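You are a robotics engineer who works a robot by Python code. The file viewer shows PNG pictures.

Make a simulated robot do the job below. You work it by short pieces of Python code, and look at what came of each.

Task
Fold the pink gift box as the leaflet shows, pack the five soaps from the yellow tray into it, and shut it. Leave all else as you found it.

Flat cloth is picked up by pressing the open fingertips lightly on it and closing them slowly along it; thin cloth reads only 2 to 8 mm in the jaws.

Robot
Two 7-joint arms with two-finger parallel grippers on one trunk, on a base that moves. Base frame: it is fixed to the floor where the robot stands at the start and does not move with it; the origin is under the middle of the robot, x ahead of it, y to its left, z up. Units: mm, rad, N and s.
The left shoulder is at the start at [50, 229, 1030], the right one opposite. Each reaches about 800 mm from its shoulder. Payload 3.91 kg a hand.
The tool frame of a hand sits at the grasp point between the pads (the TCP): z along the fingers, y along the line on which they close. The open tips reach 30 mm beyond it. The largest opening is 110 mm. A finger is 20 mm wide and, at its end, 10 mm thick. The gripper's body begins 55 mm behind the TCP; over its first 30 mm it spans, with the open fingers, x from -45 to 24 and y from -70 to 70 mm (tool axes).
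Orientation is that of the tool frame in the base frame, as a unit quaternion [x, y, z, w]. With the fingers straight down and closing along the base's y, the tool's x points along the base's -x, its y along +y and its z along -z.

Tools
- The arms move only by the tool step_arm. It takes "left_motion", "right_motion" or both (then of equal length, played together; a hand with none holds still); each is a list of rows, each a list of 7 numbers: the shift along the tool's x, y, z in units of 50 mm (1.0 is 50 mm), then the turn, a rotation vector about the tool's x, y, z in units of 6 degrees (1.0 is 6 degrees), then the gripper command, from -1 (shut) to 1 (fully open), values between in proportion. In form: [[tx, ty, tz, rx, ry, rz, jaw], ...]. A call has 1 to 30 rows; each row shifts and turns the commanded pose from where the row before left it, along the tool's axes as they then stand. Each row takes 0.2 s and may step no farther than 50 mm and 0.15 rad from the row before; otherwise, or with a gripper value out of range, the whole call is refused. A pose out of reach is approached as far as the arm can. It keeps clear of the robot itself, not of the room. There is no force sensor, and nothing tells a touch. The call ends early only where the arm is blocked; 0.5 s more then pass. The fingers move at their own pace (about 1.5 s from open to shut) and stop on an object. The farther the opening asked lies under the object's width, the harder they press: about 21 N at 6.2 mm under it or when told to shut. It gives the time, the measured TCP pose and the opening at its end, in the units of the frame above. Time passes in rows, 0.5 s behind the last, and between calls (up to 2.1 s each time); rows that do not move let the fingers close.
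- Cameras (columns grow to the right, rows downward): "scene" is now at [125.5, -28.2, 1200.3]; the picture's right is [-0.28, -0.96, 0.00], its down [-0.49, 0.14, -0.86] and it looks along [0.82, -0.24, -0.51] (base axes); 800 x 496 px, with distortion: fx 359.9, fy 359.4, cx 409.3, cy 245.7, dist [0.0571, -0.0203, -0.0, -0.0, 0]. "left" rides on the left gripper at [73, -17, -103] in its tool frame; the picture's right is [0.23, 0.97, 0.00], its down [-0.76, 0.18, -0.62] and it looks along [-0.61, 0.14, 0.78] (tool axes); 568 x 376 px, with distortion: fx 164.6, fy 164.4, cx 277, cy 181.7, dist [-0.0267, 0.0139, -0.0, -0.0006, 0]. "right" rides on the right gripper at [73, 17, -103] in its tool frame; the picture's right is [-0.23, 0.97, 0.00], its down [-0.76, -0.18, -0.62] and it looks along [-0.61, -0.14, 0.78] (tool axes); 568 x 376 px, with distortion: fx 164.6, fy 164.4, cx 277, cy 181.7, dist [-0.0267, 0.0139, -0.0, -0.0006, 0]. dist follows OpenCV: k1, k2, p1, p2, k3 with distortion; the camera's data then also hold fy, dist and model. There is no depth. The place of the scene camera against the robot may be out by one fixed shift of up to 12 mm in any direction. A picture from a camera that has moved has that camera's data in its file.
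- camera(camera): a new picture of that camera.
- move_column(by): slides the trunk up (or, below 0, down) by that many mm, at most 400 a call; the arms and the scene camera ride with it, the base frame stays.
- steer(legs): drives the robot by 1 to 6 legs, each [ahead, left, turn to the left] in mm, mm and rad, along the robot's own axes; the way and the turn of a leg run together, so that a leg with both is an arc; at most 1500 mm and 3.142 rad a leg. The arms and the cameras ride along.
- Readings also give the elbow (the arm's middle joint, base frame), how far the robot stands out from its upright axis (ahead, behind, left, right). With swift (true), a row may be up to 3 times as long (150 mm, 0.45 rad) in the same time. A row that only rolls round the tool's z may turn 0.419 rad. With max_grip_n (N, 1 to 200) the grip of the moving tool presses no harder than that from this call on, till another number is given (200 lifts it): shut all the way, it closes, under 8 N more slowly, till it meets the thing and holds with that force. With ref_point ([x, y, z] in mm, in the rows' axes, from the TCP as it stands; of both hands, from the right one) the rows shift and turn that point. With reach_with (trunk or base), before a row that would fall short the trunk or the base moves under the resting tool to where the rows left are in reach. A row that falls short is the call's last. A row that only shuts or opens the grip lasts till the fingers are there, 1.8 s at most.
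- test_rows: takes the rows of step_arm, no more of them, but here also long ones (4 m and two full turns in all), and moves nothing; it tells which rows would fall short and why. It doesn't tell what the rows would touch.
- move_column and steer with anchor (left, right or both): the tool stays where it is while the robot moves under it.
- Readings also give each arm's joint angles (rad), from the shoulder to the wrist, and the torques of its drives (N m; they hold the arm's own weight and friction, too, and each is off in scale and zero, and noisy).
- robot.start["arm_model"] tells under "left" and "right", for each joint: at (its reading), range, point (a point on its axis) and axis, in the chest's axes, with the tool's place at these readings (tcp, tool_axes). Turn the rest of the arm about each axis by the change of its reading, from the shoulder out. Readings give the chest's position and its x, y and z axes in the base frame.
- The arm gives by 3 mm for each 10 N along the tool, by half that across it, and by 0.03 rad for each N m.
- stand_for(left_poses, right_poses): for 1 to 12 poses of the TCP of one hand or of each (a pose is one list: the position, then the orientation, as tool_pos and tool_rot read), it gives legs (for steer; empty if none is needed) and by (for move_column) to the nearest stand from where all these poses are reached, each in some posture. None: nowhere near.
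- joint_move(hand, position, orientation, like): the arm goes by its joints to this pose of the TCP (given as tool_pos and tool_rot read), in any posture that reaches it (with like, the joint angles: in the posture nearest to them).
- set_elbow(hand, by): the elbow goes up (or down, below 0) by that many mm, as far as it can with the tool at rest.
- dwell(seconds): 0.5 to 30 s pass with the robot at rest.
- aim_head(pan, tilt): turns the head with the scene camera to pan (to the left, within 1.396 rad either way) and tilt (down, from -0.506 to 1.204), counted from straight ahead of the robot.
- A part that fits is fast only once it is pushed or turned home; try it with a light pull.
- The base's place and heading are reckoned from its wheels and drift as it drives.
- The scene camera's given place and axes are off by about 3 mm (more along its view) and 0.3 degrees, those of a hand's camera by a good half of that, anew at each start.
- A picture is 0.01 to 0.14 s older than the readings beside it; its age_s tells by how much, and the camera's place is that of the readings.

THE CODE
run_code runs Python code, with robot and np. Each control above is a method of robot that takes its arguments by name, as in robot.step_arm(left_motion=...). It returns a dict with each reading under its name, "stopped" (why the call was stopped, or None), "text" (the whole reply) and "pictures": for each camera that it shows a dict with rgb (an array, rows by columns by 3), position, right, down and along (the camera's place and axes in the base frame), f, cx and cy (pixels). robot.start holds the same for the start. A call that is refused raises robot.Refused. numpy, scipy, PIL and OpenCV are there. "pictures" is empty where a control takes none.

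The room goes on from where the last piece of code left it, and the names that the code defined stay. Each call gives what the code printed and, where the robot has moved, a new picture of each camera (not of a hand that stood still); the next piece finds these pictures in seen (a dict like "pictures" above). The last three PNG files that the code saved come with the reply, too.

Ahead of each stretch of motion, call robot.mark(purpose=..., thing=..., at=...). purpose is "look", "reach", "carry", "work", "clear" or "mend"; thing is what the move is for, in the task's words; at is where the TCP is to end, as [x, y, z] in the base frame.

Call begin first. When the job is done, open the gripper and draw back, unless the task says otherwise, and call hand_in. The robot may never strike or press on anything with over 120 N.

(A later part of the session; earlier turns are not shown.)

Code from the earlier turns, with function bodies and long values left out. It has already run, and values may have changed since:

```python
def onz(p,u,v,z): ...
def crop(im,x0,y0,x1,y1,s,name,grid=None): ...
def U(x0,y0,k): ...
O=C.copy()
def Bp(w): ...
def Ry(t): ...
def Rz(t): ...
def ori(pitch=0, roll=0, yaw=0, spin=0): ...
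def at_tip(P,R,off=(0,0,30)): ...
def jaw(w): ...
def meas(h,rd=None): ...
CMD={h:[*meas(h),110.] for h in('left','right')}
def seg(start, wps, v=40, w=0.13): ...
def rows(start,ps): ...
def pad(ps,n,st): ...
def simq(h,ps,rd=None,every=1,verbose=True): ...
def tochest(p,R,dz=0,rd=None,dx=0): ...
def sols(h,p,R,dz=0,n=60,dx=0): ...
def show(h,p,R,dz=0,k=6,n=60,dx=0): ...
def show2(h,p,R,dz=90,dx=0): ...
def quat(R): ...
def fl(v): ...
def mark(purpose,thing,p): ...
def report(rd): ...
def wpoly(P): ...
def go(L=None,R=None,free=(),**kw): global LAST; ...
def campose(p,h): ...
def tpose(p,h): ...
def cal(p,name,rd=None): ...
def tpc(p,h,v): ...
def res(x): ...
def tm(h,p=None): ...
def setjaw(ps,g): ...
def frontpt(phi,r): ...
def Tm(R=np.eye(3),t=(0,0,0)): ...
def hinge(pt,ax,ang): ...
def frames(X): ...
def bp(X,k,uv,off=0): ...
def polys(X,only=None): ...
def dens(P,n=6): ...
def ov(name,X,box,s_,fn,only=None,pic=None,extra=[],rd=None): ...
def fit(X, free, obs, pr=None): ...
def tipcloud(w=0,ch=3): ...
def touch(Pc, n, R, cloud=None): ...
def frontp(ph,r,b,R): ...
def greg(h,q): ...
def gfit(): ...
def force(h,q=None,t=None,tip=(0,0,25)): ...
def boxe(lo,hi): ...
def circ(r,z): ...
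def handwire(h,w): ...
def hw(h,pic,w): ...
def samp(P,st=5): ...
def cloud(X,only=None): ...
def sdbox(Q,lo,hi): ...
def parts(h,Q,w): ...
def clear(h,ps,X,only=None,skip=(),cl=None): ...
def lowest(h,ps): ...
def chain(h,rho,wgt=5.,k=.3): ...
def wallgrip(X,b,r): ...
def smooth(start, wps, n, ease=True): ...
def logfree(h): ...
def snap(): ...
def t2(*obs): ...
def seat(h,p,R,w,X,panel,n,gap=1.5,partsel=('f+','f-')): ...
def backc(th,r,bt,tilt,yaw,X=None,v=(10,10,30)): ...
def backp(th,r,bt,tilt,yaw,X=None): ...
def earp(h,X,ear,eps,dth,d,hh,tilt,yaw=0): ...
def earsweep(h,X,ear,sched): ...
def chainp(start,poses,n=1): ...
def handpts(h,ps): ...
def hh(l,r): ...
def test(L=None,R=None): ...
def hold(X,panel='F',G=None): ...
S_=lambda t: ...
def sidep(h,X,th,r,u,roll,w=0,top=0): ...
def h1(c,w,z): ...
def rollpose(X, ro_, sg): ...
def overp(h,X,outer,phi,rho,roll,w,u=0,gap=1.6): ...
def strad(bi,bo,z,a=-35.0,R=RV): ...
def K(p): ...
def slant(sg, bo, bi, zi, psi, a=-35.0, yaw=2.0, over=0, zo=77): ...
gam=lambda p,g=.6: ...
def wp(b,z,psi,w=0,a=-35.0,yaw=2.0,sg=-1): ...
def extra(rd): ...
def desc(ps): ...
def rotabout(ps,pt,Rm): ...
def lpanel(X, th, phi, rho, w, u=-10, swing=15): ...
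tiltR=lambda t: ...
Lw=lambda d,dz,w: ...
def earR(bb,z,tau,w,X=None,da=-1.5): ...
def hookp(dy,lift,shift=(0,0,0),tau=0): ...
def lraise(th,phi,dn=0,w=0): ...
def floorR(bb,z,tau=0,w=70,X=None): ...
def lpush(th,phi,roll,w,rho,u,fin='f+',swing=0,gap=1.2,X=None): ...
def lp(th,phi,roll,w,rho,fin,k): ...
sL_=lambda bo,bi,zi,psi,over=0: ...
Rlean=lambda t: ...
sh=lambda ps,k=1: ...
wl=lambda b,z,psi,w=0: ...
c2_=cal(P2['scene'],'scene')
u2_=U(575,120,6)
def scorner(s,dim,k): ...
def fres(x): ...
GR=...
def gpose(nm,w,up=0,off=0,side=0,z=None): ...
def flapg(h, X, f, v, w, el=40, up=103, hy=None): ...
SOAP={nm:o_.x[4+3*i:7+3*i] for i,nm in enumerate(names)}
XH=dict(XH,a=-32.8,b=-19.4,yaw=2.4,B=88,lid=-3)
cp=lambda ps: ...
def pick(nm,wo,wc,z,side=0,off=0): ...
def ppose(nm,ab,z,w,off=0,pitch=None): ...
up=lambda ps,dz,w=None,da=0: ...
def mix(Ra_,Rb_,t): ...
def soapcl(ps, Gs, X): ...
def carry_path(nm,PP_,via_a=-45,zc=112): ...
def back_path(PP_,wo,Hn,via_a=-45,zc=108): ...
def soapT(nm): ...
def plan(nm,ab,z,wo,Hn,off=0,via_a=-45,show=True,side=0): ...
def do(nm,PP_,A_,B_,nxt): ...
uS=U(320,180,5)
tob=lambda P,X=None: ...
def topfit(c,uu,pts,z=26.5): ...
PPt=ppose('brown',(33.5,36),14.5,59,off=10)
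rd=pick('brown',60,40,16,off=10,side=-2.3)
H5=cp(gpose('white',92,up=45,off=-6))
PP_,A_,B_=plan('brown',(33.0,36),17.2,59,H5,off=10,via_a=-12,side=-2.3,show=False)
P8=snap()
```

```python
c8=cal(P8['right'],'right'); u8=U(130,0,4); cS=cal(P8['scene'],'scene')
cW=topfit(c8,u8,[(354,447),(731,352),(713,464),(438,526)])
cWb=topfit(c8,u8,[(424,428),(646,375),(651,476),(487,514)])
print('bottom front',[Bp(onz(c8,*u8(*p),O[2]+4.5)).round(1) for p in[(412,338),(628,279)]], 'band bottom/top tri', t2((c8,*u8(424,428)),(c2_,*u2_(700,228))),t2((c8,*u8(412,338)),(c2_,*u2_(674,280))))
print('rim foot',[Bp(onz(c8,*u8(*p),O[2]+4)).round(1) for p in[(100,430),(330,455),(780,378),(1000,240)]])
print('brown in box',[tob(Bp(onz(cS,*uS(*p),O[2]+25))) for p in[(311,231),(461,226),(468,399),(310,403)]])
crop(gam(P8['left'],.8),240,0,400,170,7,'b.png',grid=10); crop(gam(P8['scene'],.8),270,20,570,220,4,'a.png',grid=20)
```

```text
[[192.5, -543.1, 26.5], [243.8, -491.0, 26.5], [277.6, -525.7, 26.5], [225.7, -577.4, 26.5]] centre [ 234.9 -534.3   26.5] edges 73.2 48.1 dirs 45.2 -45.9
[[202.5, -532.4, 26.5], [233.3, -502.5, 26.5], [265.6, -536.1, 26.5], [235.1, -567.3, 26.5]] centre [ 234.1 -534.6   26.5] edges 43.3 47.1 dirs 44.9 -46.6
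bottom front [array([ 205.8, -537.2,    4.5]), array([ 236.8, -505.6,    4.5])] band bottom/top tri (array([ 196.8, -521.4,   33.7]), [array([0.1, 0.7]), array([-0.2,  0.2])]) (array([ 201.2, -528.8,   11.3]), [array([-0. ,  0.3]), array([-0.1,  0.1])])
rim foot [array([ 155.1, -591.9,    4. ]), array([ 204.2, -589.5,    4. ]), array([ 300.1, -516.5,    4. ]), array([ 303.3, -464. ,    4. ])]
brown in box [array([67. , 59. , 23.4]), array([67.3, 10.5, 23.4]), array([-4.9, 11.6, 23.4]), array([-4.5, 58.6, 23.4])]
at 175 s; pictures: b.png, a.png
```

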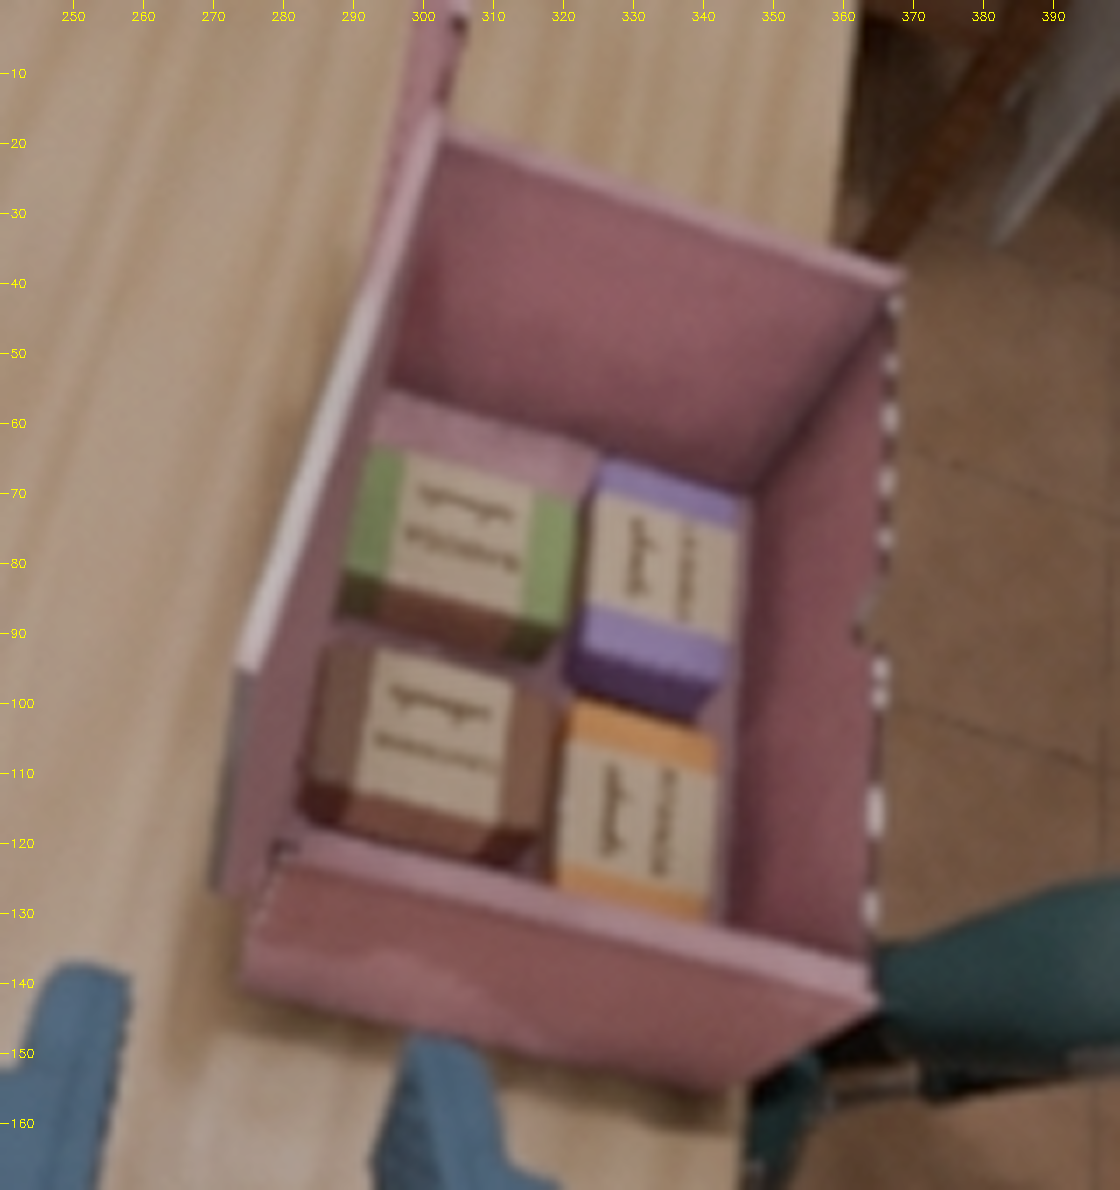

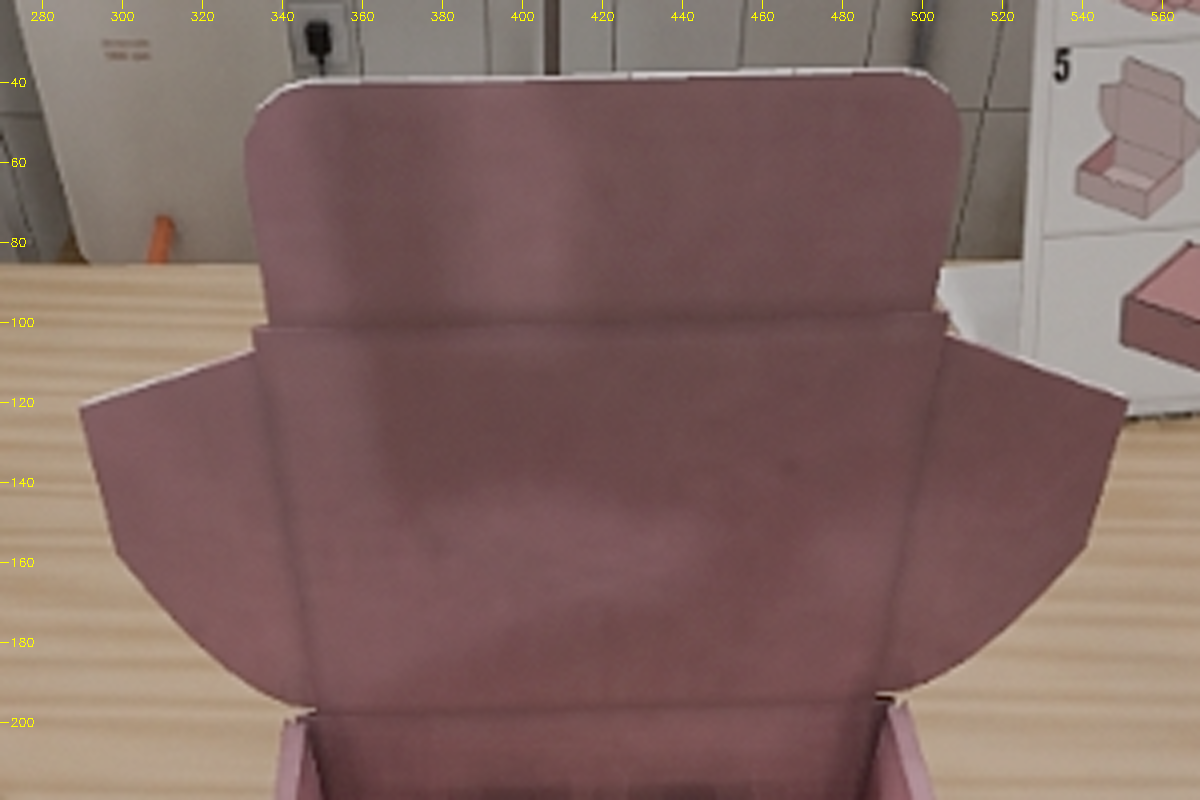

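```python
cL=cal(P8['left'],'left'); uL=U(240,0,7); uS4=U(270,20,4)
print('flap tip',t2((cL,*uL(247,666)),(cS,*uS4(80,407))),t2((cL,*uL(218,888)),(cS,*uS4(117,553))),'root',t2((cL,*uL(435,120)),(cS,*uS4(256,350))))
obs=[(cS,'F',(-149.5,115.5),uS(65,507)),(cS,'F',(-149.5,-115.5),uS(992,478)),(cS,'base',(76,110.5),uS(167,263)),(cS,'base',(76,-110.5),uS(820,244)),(cS,'lid',(298,108),uS4(256,327)),(cS,'lid',(298,-108),uS4(946,312)),(cS,'fL',(268,171),uS4(80,407)),(cS,'fL',(215,171),uS4(117,553)),(cS,'fR',(268,-171),uS4(1128,401)),(cS,'fR',(215,-171),uS4(1087,546)),(cS,'lid',(150,108),uS4(313,712)),(cS,'lid',(150,-108),uS4(880,698)),
(cL,'fL',(268,171),uL(247,666)),(cL,'fL',(215,171),uL(218,888)),(cL,'fL',(294,108),uL(435,120)),(cL,'F',(-149.5,-115.5),uL(897,283)),(cL,'oL',(-76.5,191.5),uL(876,998)),(cL,'oL',(76.5,191.5),uL(280,865))]
XJ=fit(XH,['a','b','z','yaw','F','B','lid','fL','fR'],obs)
print('tuck crease right end',bp(XJ,'lid',(298,-102)).round(1),'hinge',bp(XJ,'lid',(150,0)).round(1))
SOAP['white']=np.array([235.4,-534.8,-135.5]); GR['white']=(-45,50,'L')
comp=np.array([0,-.4,.3])
rd=pick('white',88,64,16.5,off=-3)
assert 70<rd['right_gripper_width']<79
```

```text
flap tip (array([ 58. , 153.4, 192.1]), [array([-0. , -0.1]), array([-0.,  0.])]) (array([ 54.3, 153.3, 138.9]), [array([0.1, 0.2]), array([ 0.1, -0.1])]) root (array([ 51.3,  92.2, 214.6]), [array([-0.2, -1.7]), array([-0.3,  0.8])])
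{'a': np.float64(-31.3), 'b': np.float64(-19.8), 'z': np.float64(0.3), 'yaw': np.float64(2.4), 'F': np.float64(91.1), 'B': np.float64(88.1), 'lid': np.float64(-1.1), 'fL': np.float64(-10.0), 'fR': np.float64(0.7)} res [ 1.   0.6 -1.2  0.2 -0.6  0.3 -0.6  0.1 -0.8  1.8  0.8  1.5 -0.1  1.4  0.   0.4 -0.8  0.9 -1.3  0.3  0.5  0.7 -1.5  0.2 -0.9  2.2 -1.2  1.3  0.6 -5.  -0.2
 -0.8 -0.4 -0.8  0.7 -2. ]
tuck crease right end [  60.5 -118.   220.6] hinge [ 48.5 -16.4  72.8]
t 177.3 stopped None
left tcp [ 42.2 221.6 196.5] err [-0.4  0.8  0.3] rot [-0.1 -0.2 -0.2] w 33.9 q [ 1.22  0.89 -0.99  1.37 -1.06  1.42 -1.12] tau [12.01, 1.93, 6.26, 3.78, 0.85, -0.33, -0.16]
right tcp [ 221.7 -520.3   35.3] err [ 0.4  0.8 -0.8] rot [-0.1 -0.   0.1] w 74.7 q [ 1.28  0.48 -1.44  0.35  0.71 -0.73  1.08] tau [16.82, 2.76, 2.26, 0.26, -0.42, 0.15, -0.08]
[-1.1 -0.   2.1]
at 177 s; pictures: scene, right
```

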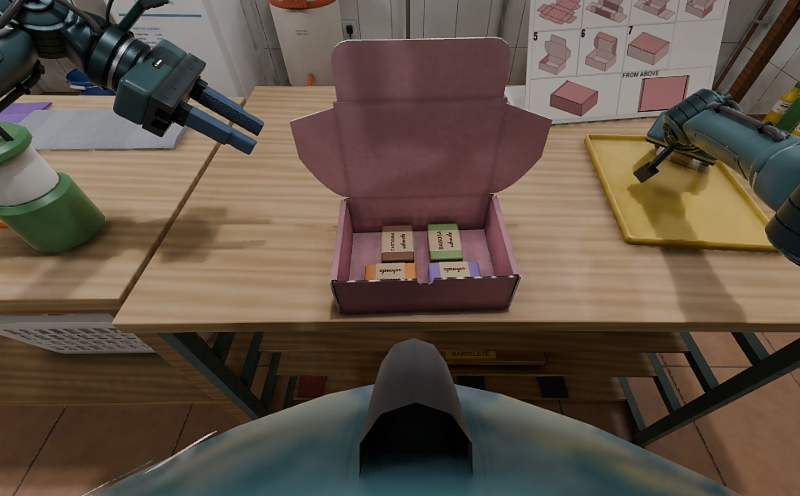

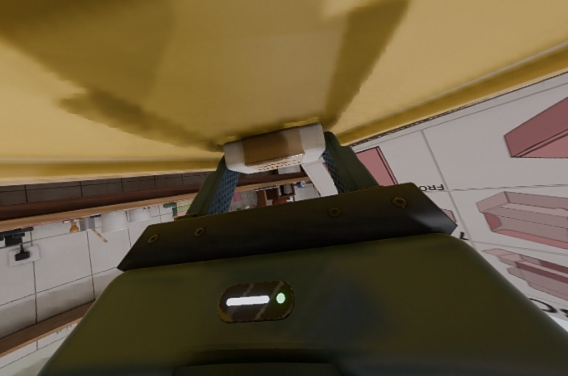

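```python
XJ=dict(XJ,a=-32.0,z=1.3,B=88,lid=-1.3)
def tuckg(X,tk,r,bb,w,gam_=30,hf=None):
    # right hand on the tuck flap's right end: tips r from the crease at blank b=bb; hf = hand's own fold angle
    Xe=dict(X,tk=tk); T=frames(Xe)['tk']; lean=X['B']+X['lid']-90+(tk if hf is None else hf)
    R=Rz(X['yaw'])@Ry(-lean)@ori(roll=90-gam_,spin=-90)
    return (at_tip((T@[298+r,bb,0,1])[:3],R),R,w),Xe
TG,_=tuckg(XJ,0,24,-67,36); preT=(TG[0]-TG[1]@[0,0,52],TG[1],36)
print(desc(preT),TG[1][:,2].round(2),TG[1][:,1].round(2),frames(XJ)['tk'][:3,2].round(2),clear('right',preT,XJ)[:2],clear('right',TG,XJ)[:3])
PP_,A_,_=plan('white',(32,-1.5),38.6,84,None,off=-3,via_a=-12)
first=chainp(PP_,[up(PP_,0,84),up(PP_,12,84),up(PP_,40,84,-2)])
tpp=preT[0]+preT[1]@[0,0,30]
wps=[(at_tip([-8,-45,125],mix(PP_[1],preT[1],.12)),mix(PP_[1],preT[1],.12),72),(at_tip([-12,-105,195],mix(PP_[1],preT[1],.5)),mix(PP_[1],preT[1],.5),52),(at_tip([25,-142,258],mix(PP_[1],preT[1],.85)),mix(PP_[1],preT[1],.85),36),preT]
B_=first+smooth(first[-1],wps,10)
print(len(B_),[clear('right',p,XJ)[0] for p in B_])
test(None,A_+B_)
fold=[tuckg(XJ,t,24,-67,0) for t in range(0,113,16)]
print([clear('right',p,Xe,skip=[('f+','tk'),('f-','tk')])[0] for p,Xe in fold])
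_=simq('right',A_+B_+[p for p,_ in fold],every=4)
```

```text
([64.1, -127.9, 271.4], 'roll', np.float64(60.0), 'w', 36) [-0.07  0.86 -0.5 ] [ 1.    0.04 -0.06] [-1.   -0.04  0.06] [(19.9, 'f+', 'tk'), (19.9, 'f-', 'tk')] [(18.0, 'f+', 'tk'), (18.0, 'f-', 'tk'), (23.7, 'f+', 'lid')]
carry 20 back 0
  [237.6, -537.4, 24.8] (186.1, 'wrist', 'fR') (370.1, 'fR')
  [237.6, -537.4, 46.8] (185.7, 'wrist', 'fR') (364.6, 'fR')
  [206.4, -509.5, 59.5] (162.3, 'wrist', 'fR') (321.0, 'fR')
  [176.5, -480.0, 71.2] (145.5, 'wrist', 'fR') (277.9, 'fR')
  [148.0, -449.1, 81.4] (135.9, 'wrist', 'fR') (235.8, 'fR')
  [121.2, -416.7, 89.6] (127.8, 'body', 'fR') (195.0, 'fR')
  [95.9, -382.9, 95.4] (111.7, 'body', 'fR') (156.1, 'fR')
  [68.0, -347.5, 100.4] (94.8, 'body', 'fR') (120.0, 'fR')
  [39.3, -310.3, 104.9] (73.3, 'f+', 'fR') (90.9, 'fR')
  [13.7, -271.7, 108.6] (55.2, 'f+', 'fR') (58.8, 'fR')
  [-4.7, -231.8, 111.1] (53.9, 'f+', 'fR') (42.5, 'fR')
  [-12.0, -191.0, 112.0] (29.2, 'f+', 'oR') (28.0, 'oR')
  [-10.5, -149.5, 111.4] (34.5, 'f+', 'iR') (23.3, 'iR')
  [-6.7, -106.1, 109.6] (27.2, 'f-', 'oR') (21.5, 'iR')
  [-2.1, -62.5, 106.9] (31.3, 'f-', 'iR') (30.6, 'lid')
  [2.9, -20.2, 101.8] (41.0, 'f+', 'lid') (23.6, 'lid')
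  [2.9, -20.2, 71.8] (31.4, 'cam', 'F') (21.8, 'B')
  [2.9, -20.2, 51.8] (24.3, 'cam', 'F') (21.1, 'B')
  [2.9, -20.2, 42.8] (23.6, 'cam', 'F') (20.8, 'B')
  [2.9, -20.2, 39.8] (22.2, 'body', 'F') (20.6, 'B')
 back []
24 [(21.6, 'body', 'F'), (25.6, 'cam', 'F'), (38.8, 'cam', 'F'), (44.4, 'f+', 'lid'), (46.5, 'f+', 'lid'), (46.5, 'f+', 'lid'), (45.7, 'f+', 'lid'), (44.8, 'f+', 'lid'), (43.5, 'f+', 'lid'), (42.2, 'f+', 'lid'), (41.0, 'f+', 'lid'), (38.1, 'body', 'tk'), (37.1, 'f+', 'lid'), (32.5, 'f+', 'tk'), (29.1, 'f+', 'tk'), (27.5, 'f+', 'tk'), (24.6, 'f+', 'tk'), (19.6, 'f+', 'tk'), (14.3, 'f+', 'tk'), (11.8, 'f+', 'tk'), (11.8, 'f+', 'tk'), (12.5, 'f+', 'tk'), (16.0, 'f+', 'tk'), (19.9, 'f+', 'tk')]
44 every row is in reach
[(15.3, 'f+', 'lid'), (15.3, 'f+', 'lid'), (15.3, 'f+', 'lid'), (15.3, 'f+', 'lid'), (15.3, 'f+', 'lid'), (15.3, 'f+', 'lid'), (14.3, 'f-', 'lid'), (10.7, 'f-', 'lid')]
0 [ 1.29  0.53 -1.44  0.44  0.7  -0.77  1.11] 0.0 elbow [ 318. -368.  -75.] wrist [ 606. -415. -144.]
4 [ 1.31  1.02 -1.48  1.52  0.59 -1.09  1.33] 0.0 elbow [ 223. -483.  -44.] wrist [ 492. -358.  -88.]
8 [ 1.3   1.17 -1.49  2.16  0.53 -1.26  1.41] 0.0 elbow [ 185. -507.  -35.] wrist [ 364. -267.  -64.]
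12 [ 1.31  0.83 -1.52  2.33  0.47 -1.51  1.5 ] 0.0 elbow [ 266. -445.  -57.] wrist [ 310. -148.  -58.]
16 [ 1.26  0.37 -1.6   2.03  0.37 -1.61  1.6 ] 0.0 elbow [ 331. -324.  -92.] wrist [324. -23. -97.]
20 [ 1.21  0.37 -1.65  1.99  0.3  -1.56  1.63] 0.0 elbow [ 326. -323. -106.] wrist [ 324.  -23. -129.]
24 [ 1.29  0.45 -1.38  2.09  0.66 -1.68  1.63] 0.0 elbow [ 328. -345.  -75.] wrist [337. -49. -25.]
28 [ 1.28  0.57 -1.04  2.    1.15 -1.71  1.74] 0.0 elbow [ 312. -381.  -69.] wrist [ 393. -120.   56.]
32 [ 1.24  0.64 -0.79  1.77  1.55 -1.73  1.89] 0.0 elbow [ 297. -403.  -70.] wrist [ 455. -210.   97.]
36 [ 1.23  0.64 -0.66  1.48  1.8  -1.74  2.04] 0.0 elbow [ 296. -405.  -70.] wrist [ 512. -287.  103.]
40 [ 1.23  0.58 -0.62  1.28  1.9  -1.69  2.17] 0.001 elbow [ 305. -390.  -74.] wrist [ 550. -312.   83.]
44 [ 1.17  0.49 -0.64  1.26  1.88 -1.56  2.25] 0.0 elbow [ 314. -364.  -93.] wrist [ 564. -270.   45.]
48 [ 0.7   0.67 -0.43  1.88  1.6  -0.95  1.51] 0.0 elbow [ 223. -416. -178.] wrist [ 439. -275.  -23.]
51 [ 0.36  0.45 -0.23  1.83  1.86 -0.78  0.24] 0.0 elbow [ 168. -360. -256.] wrist [ 429. -275. -132.]
at 177 s; pictures: scene
```

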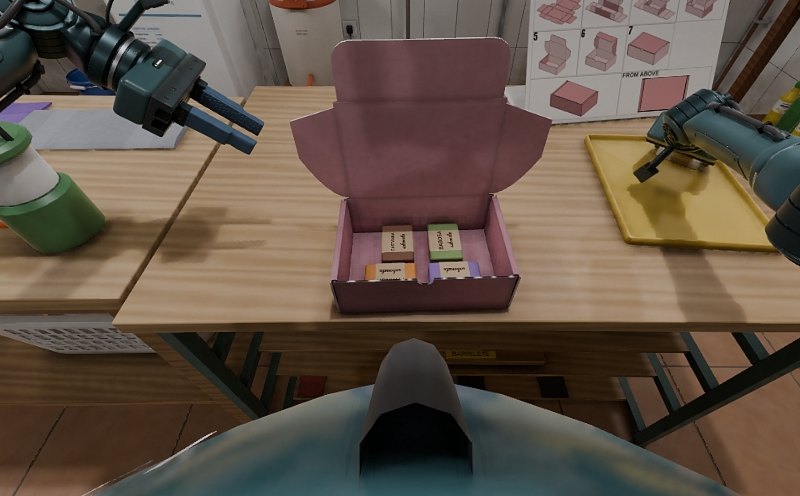

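```python
ws=[84]*5+[74,64,54,44,36]+[36]*40
B_=[(p,R,w) for (p,R,_),w in zip(B_,ws)]
print(min(clear('right',p,XJ)[0] for p in B_))
do('white',PP_,A_,B_,'pink gift box: tuck flap')
P9=snap(); crop(gam(P9['right'],.8),130,0,430,220,4,'b.png',grid=20); crop(gam(P9['scene'],.8),270,0,620,320,3.5,'a.png',grid=20)
```

```text
(11.8, 'f+', 'tk')
t 181.9 stopped None
left tcp [ 42.3 221.7 196.7] err [-0.3  0.9  0.5] rot [-0.1 -0.2 -0.2] w 33.9 q [ 1.23  0.89 -0.99  1.37 -1.06  1.43 -1.11] tau [11.65, 1.4, 6.31, 3.55, 0.79, -0.39, -0.17]
right tcp [-19.1 -22.1  56.9] err [ 1.  -0.9 -2.2] rot [0.3 0.2 0.1] w 74.7 q [ 1.24  0.37 -1.68  1.99  0.33 -1.55  1.66] tau [12.16, -0.6, 6.73, 2.05, -0.84, -0.2, -0.12]
force at set-down [ 0.  -0.3  1.7]
t 187.5 stopped None
left tcp [ 42.1 221.5 196.5] err [-0.4  0.7  0.3] rot [-0.1 -0.2 -0.2] w 33.9 q [ 1.22  0.89 -0.99  1.37 -1.06  1.42 -1.12] tau [12.31, 2.06, 6.3, 3.78, 0.81, -0.29, -0.21]
right tcp [  66.  -154.2  286.3] err [ 0.  -0.4 -0.2] rot [-0.1  0.1  0.1] w 36.1 q [ 1.24  0.56 -0.65  1.18  1.96 -1.64  2.21] tau [15.36, 2.06, 5.06, 3.03, 0.67, 0.37, -0.11]
at 188 s; pictures: scene, right, b.png, a.png
```

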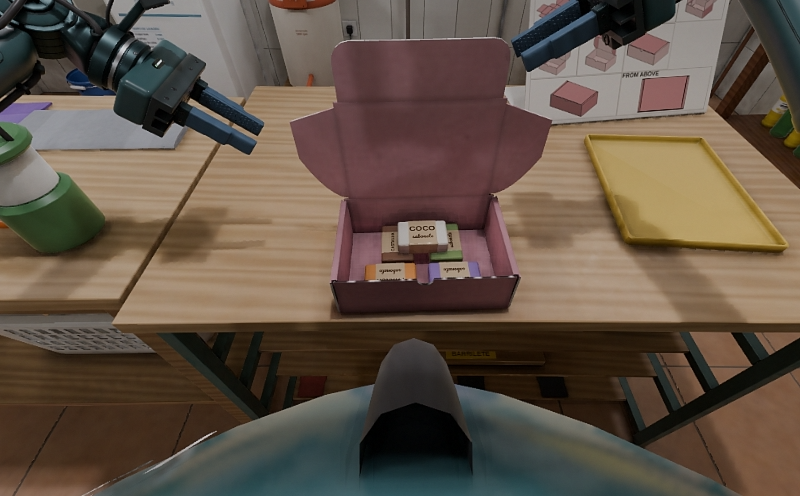

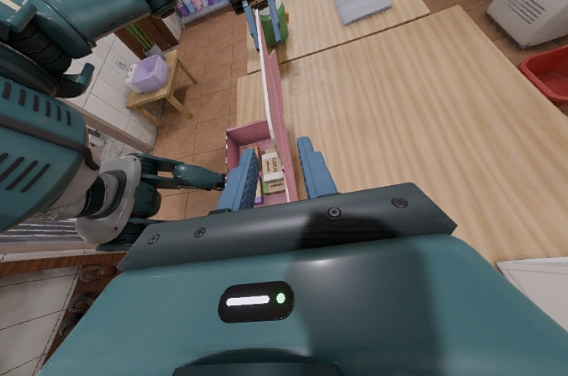

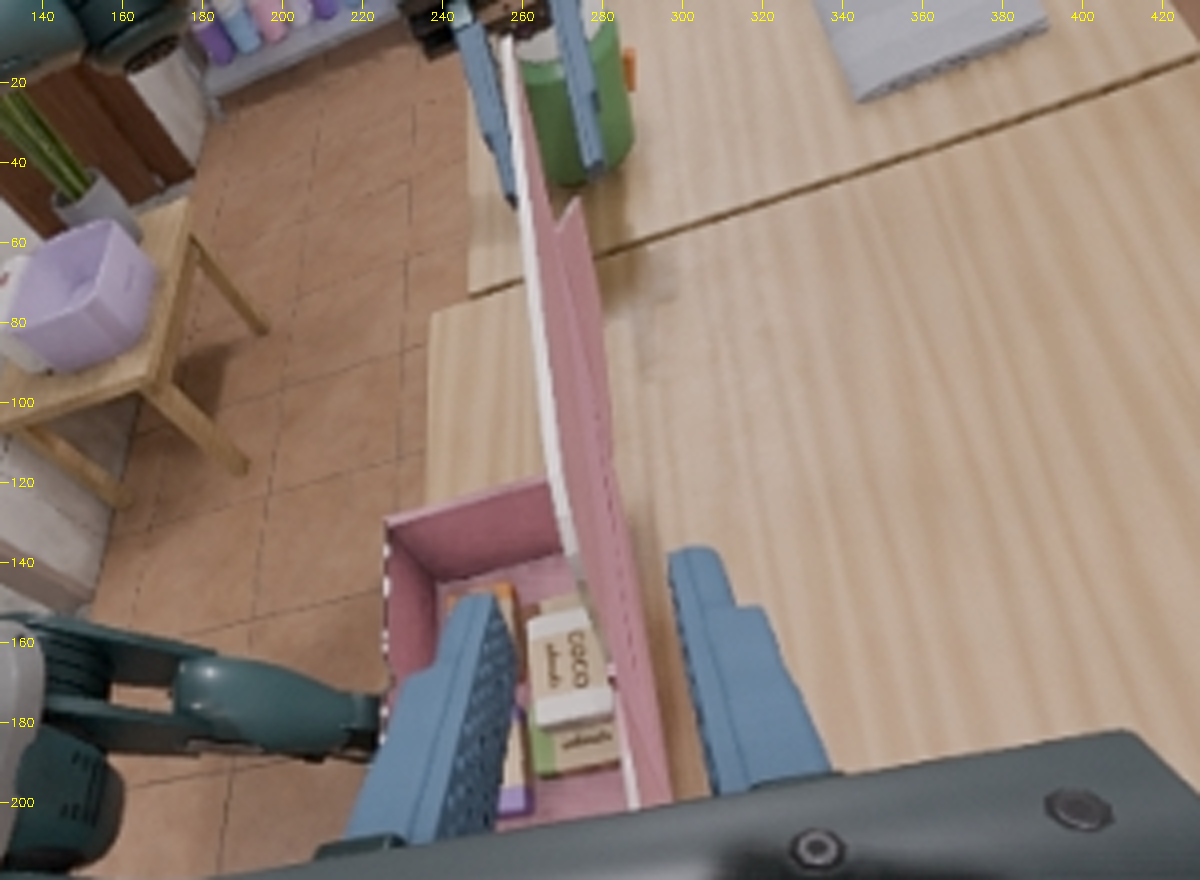

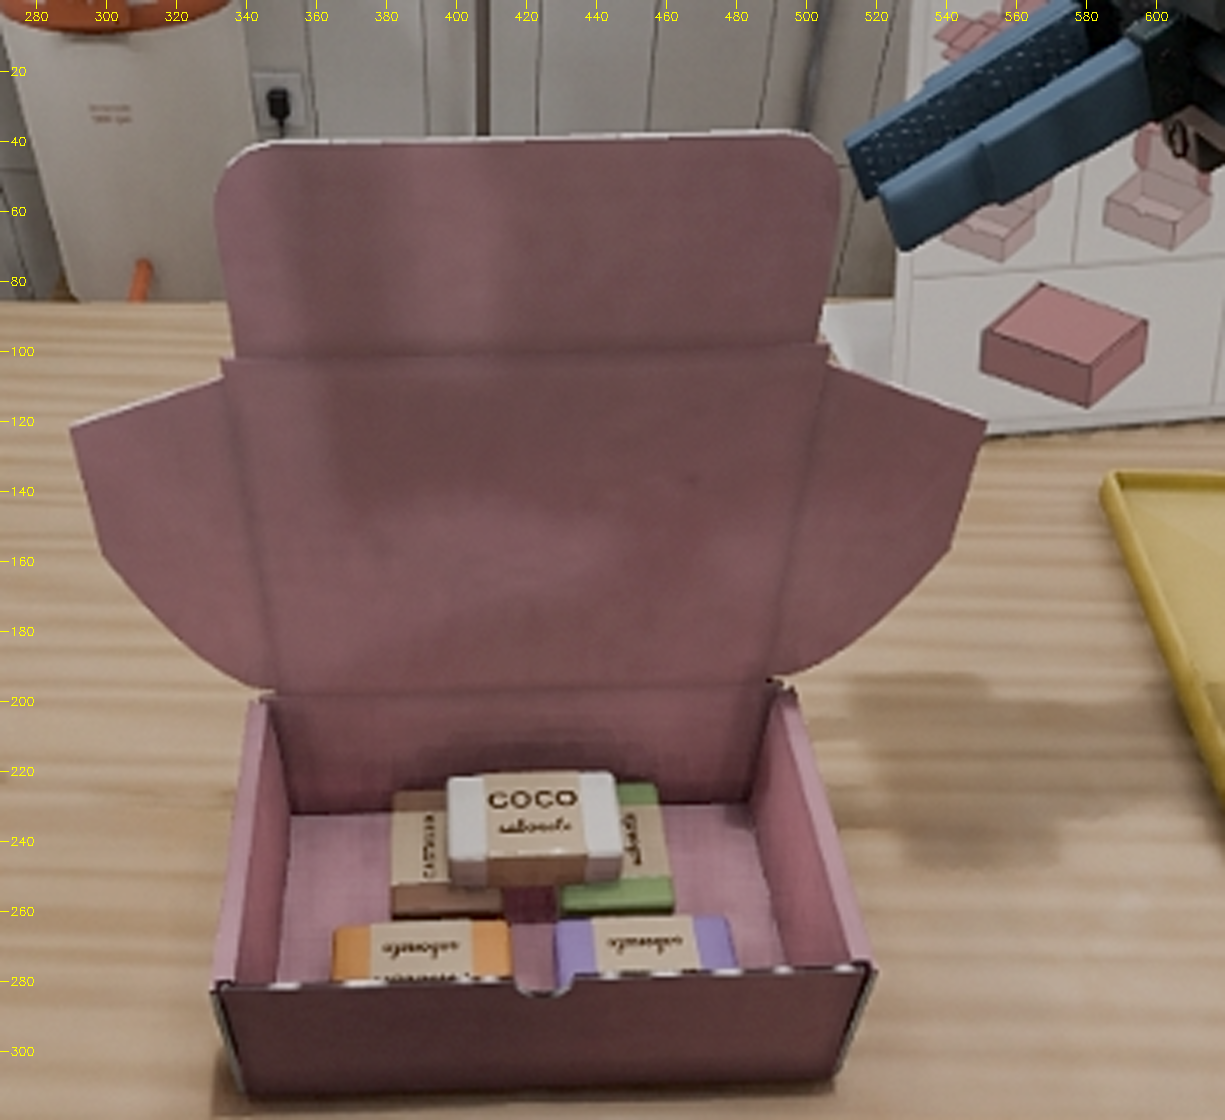

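```python
cR=cal(P9['right'],'right'); uR=U(130,0,4); cS=cal(P9['scene'],'scene'); uS=U(270,0,3.5); cL=cal(P9['left'],'left')
print('lid corner R',t2((cR,*uR(613,676)),(cS,*uS(829,345))),'flap L tip',t2((cR,*uR(577,198)),(cS,*uS(70,428))))
obs=[(cS,'F',(-149.5,115.5),uS(221,986)),(cS,'F',(-149.5,-115.5),uS(868,965)),(cS,'base',(76,110.5),uS(291,815)),(cS,'base',(76,-110.5),uS(749,802)),(cS,'lid',(298,108),uS(221,360)),(cS,'lid',(298,-108),uS(829,345)),(cS,'fL',(268,171),uS(70,428)),(cS,'fR',(268,-171),uS(987,421)),(cS,'lid',(150,108),uS(272,692)),(cS,'lid',(150,-108),uS(770,680)),(cS,'tk',(361,87),uS(272,143)),(cS,'tk',(361,-87),uS(785,131)),
(cL,'fL',(268,171),uL(247,666)),(cL,'fL',(215,171),uL(218,888)),(cL,'oL',(-76.5,191.5),uL(876,998)),(cL,'oL',(76.5,191.5),uL(280,865)),
(cR,'lid',(298,-108),uR(613,676)),(cR,'fL',(268,171),uR(577,198)),(cR,'oL',(-76.5,191.5),uR(386,518))]
XK=fit(XJ,['a','b','z','yaw','F','B','lid','fL','fR','tk'],obs)
print('crease',bp(XK,'lid',(298,-67)).round(1),'was',bp(XJ,'lid',(298,-67)).round(1))
ov('right',XK,(130,0,430,220),4,'b.png',pic=P9['right'])
```

```text
lid corner R (array([  57.6, -122.2,  223.8]), [array([-0. ,  0.1]), array([-0.1, -0.1])]) flap L tip (array([ 55.8, 152.9, 193.4]), [array([-0. ,  0.2]), array([-0.2, -0.2])])
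{'a': np.float64(-32.5), 'b': np.float64(-19.3), 'z': np.float64(3.2), 'yaw': np.float64(2.1), 'F': np.float64(90.7), 'B': np.float64(88.6), 'lid': np.float64(-1.8), 'fL': np.float64(-9.6), 'fR': np.float64(0.6), 'tk': np.float64(-24.2)} res [-0.4 -0.2 -0.7  0.4 -0.7 -0.7 -0.3 -0.5 -0.3 -1.   1.2 -0.3 -0.7 -0.6  0.2 -0.1  0.7  0.3 -1.   0.2 -2.4  1.2  0.8  2.   0.4  0.3 -0.2  0.4  0.9 -0.8  1.3
 -2.8  1.3  1.5  0.9 -0.2  0.6 -0.4]
crease [ 57.4 -83.1 223.4] was [ 59.3 -83.  221.5]
at 188 s; pictures: b.png
```

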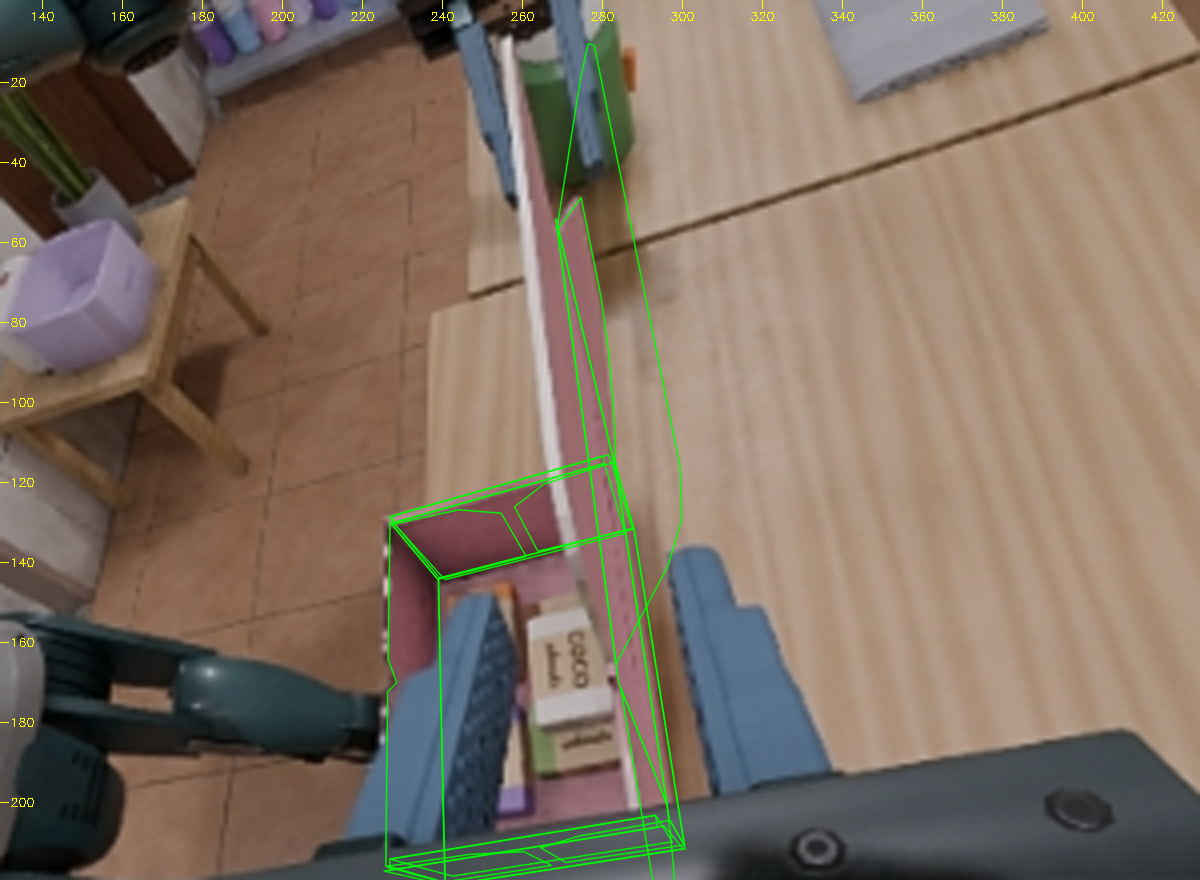

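```python
XK=dict(XK,tk=0,z=2.6)
TG,_=tuckg(XK,0,24,-67,36)
ap=chainp(CMD['right'],[(TG[0]-TG[1]@[0,0,d],TG[1],w) for d,w in((36,36),(16,30),(4,22),(0,10),(0,0))])
mark('reach','pink gift box: tuck flap',TG[0]); rd=go(R=ap); print(force('right'))
assert 1<rd['right_gripper_width']<5
fd=chainp(CMD['right'],[tuckg(XK,t,24,-67,0)[0] for t in (5,12,20,28,36,44,52,60,68,76,84,92,100,107,112)])
if test(None,fd):
    mark('work','pink gift box: tuck flap',fd[-1][0]); rd=go(R=fd); print(force('right'),rd['right_elbow'])
P9=snap(); crop(gam(P9['left'],.8),230,0,400,170,6,'b.png',grid=20); crop(gam(P9['scene'],.8),270,0,620,320,3.5,'a.png',grid=20)
```

```text
t 189.2 stopped None
left tcp [ 42.1 221.5 196.6] err [-0.4  0.7  0.4] rot [-0.1 -0.2 -0.2] w 33.9 q [ 1.22  0.89 -0.99  1.37 -1.06  1.42 -1.12] tau [12.07, 1.86, 6.34, 3.5, 0.8, -0.29, -0.15]
right tcp [  59.3 -108.9  261.2] err [-1.3  0.  -0.6] rot [-0.1  0.2  0.1] w 2.4 q [ 1.19  0.52 -0.7   1.27  1.93 -1.52  2.25] tau [15.27, 1.1, 5.52, 2.68, 0.7, 0.39, -0.09]
[-0.  -0.   1.4]
15 every row is in reach
t 192.6 stopped None
left tcp [ 42.1 221.6 196.6] err [-0.4  0.8  0.4] rot [-0.1 -0.2 -0.2] w 33.9 q [ 1.22  0.89 -0.99  1.37 -1.06  1.42 -1.12] tau [11.84, 1.81, 6.23, 3.51, 0.85, -0.31, -0.15]
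right tcp [  19.9 -111.2  210.5] err [-1.6 -0.8  0.2] rot [-0.   0.1  0.4] w 2.4 q [ 0.37  0.48 -0.25  1.84  1.88 -0.76  0.24] tau [9.3, 3.04, 3.49, 3.52, 0.1, 0.4, -0.2]
[ 2.3  1.  -1.2] [314.4, -381.1, 858.4]
at 193 s; pictures: scene, right, b.png, a.png
```

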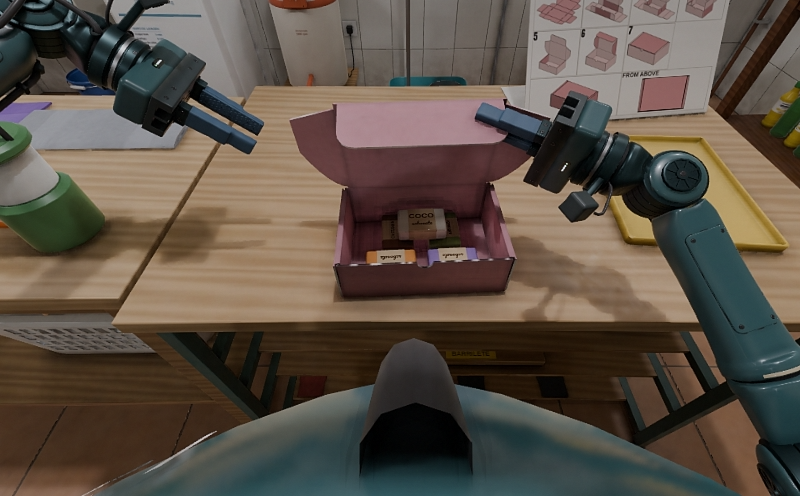

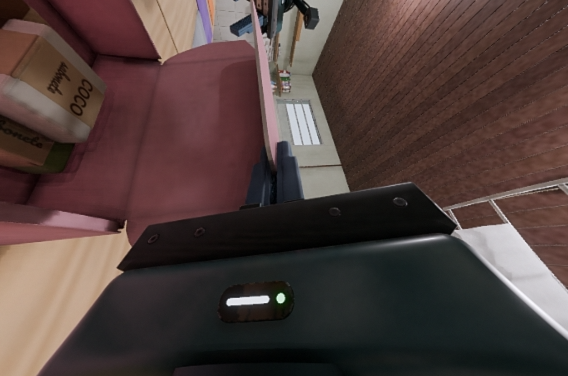

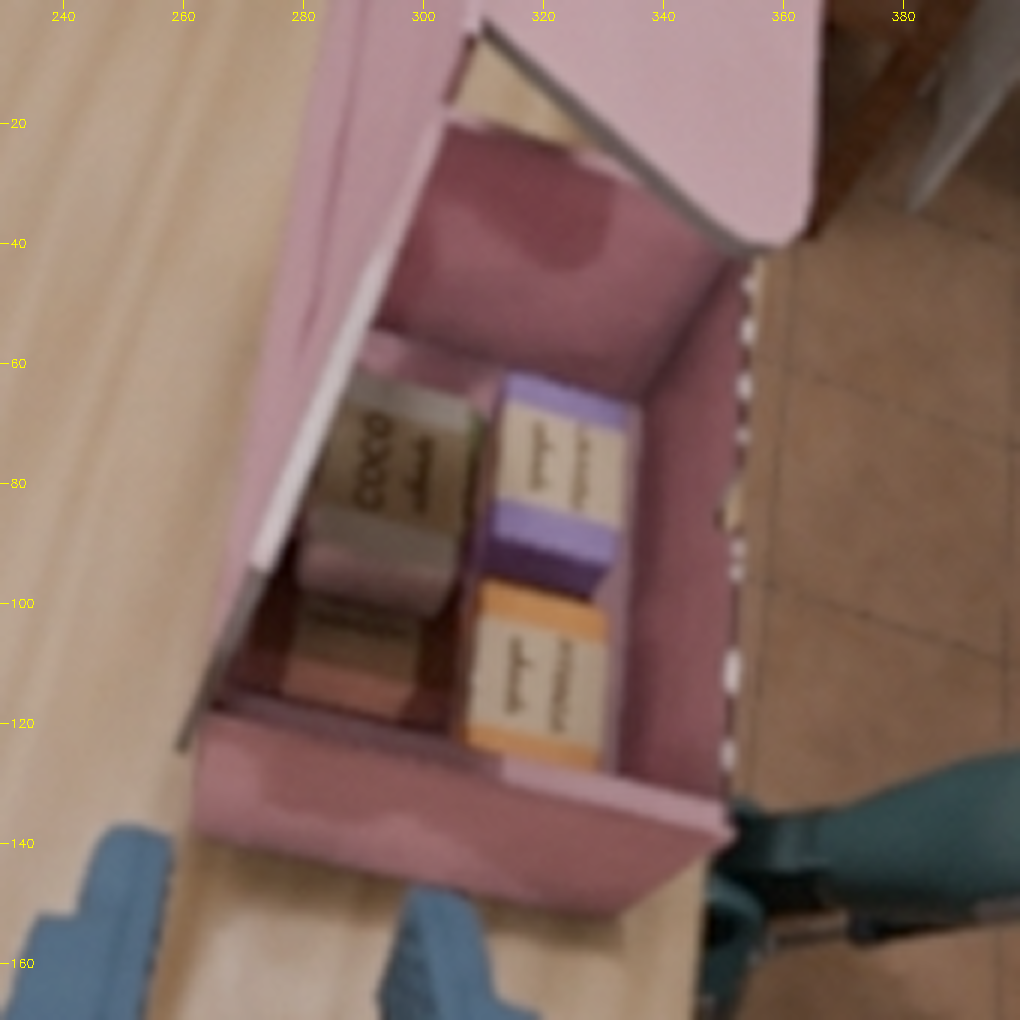

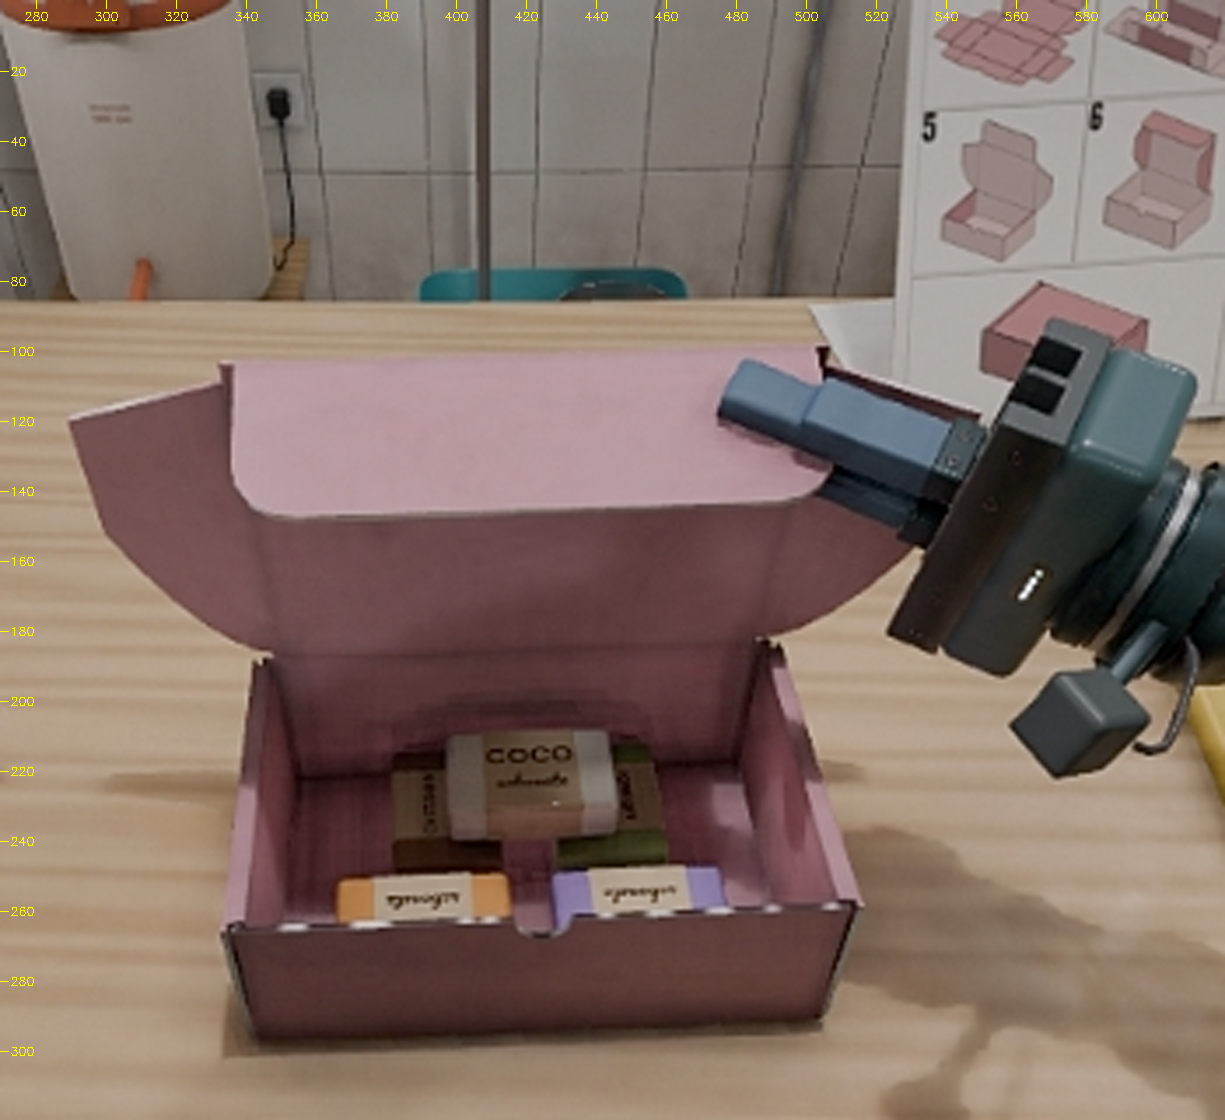

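```python
cR=cal(P9['right'],'right'); cS=cal(P9['scene'],'scene'); uS=U(270,0,3.5); cL=cal(P9['left'],'left'); uL=U(230,0,6)
obs=[(cS,'F',(-149.5,115.5),uS(231,928)),(cS,'F',(-149.5,-115.5),uS(853,903)),(cS,'base',(76,110.5),uS(301,778)),(cS,'base',(76,-110.5),uS(738,762)),(cS,'lid',(298,108),uS(220,365)),(cS,'lid',(298,-108),uS(829,347)),(cS,'fL',(268,171),uS(69,418)),(cS,'lid',(150,108),uS(275,657)),(cS,'lid',(150,-108),uS(758,641)),(cS,'base',(-77.5,117),uS(252,1037)),(cS,'base',(-77.5,-117),uS(822,1017)),
(cL,'fL',(268,171),uL(260,570)),(cL,'fL',(215,171),uL(183,752)),(cL,'oL',(-76.5,191.5),uL(736,833)),(cL,'oL',(76.5,191.5),uL(200,715)),(cL,'lid',(298,108),uL(472,32)),(cL,'tk',(346,102),uL(728,243)),(cS,'tk',(346,102),uS(233,478))]
XM=fit(dict(XK,a=-5,lid=8,tk=102),['a','b','z','yaw','F','B','lid','fL','tk'],obs)
pm_,Rm_=meas('right'); print('tip in tuck frame',(np.linalg.inv(frames(XM)['tk'])@np.r_[pm_+Rm_@[0,0,30],1])[:3].round(1), (frames(XM)['tk'][:3,:3].T@Rm_[:,1]).round(3))
ov('scene',XM,(270,0,620,320),3.5,'a.png',pic=P9['scene'])
```

```text
{'a': np.float64(-5.4), 'b': np.float64(-18.7), 'z': np.float64(2.3), 'yaw': np.float64(2.7), 'F': np.float64(91.1), 'B': np.float64(89.9), 'lid': np.float64(7.6), 'fL': np.float64(-10.2), 'tk': np.float64(102.2)} res [-0.  -0.2 -0.7  0.5 -2.7 -1.  -0.2 -0.7 -0.3 -0.   0.9  0.6 -0.5  0.7  0.8  0.1 -0.8  0.4  0.6  0.3 -1.2 -0.3 -0.2 -0.3  0.2 -0.6 -0.3 -0.9  2.1 -1.7  0.6
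  0.9 -1.3 -1.3 -0.   0.1]
tip in tuck frame [321.7 -67.6  -1.9] [-0.02   0.001 -1.   ]
at 193 s; pictures: a.png
```

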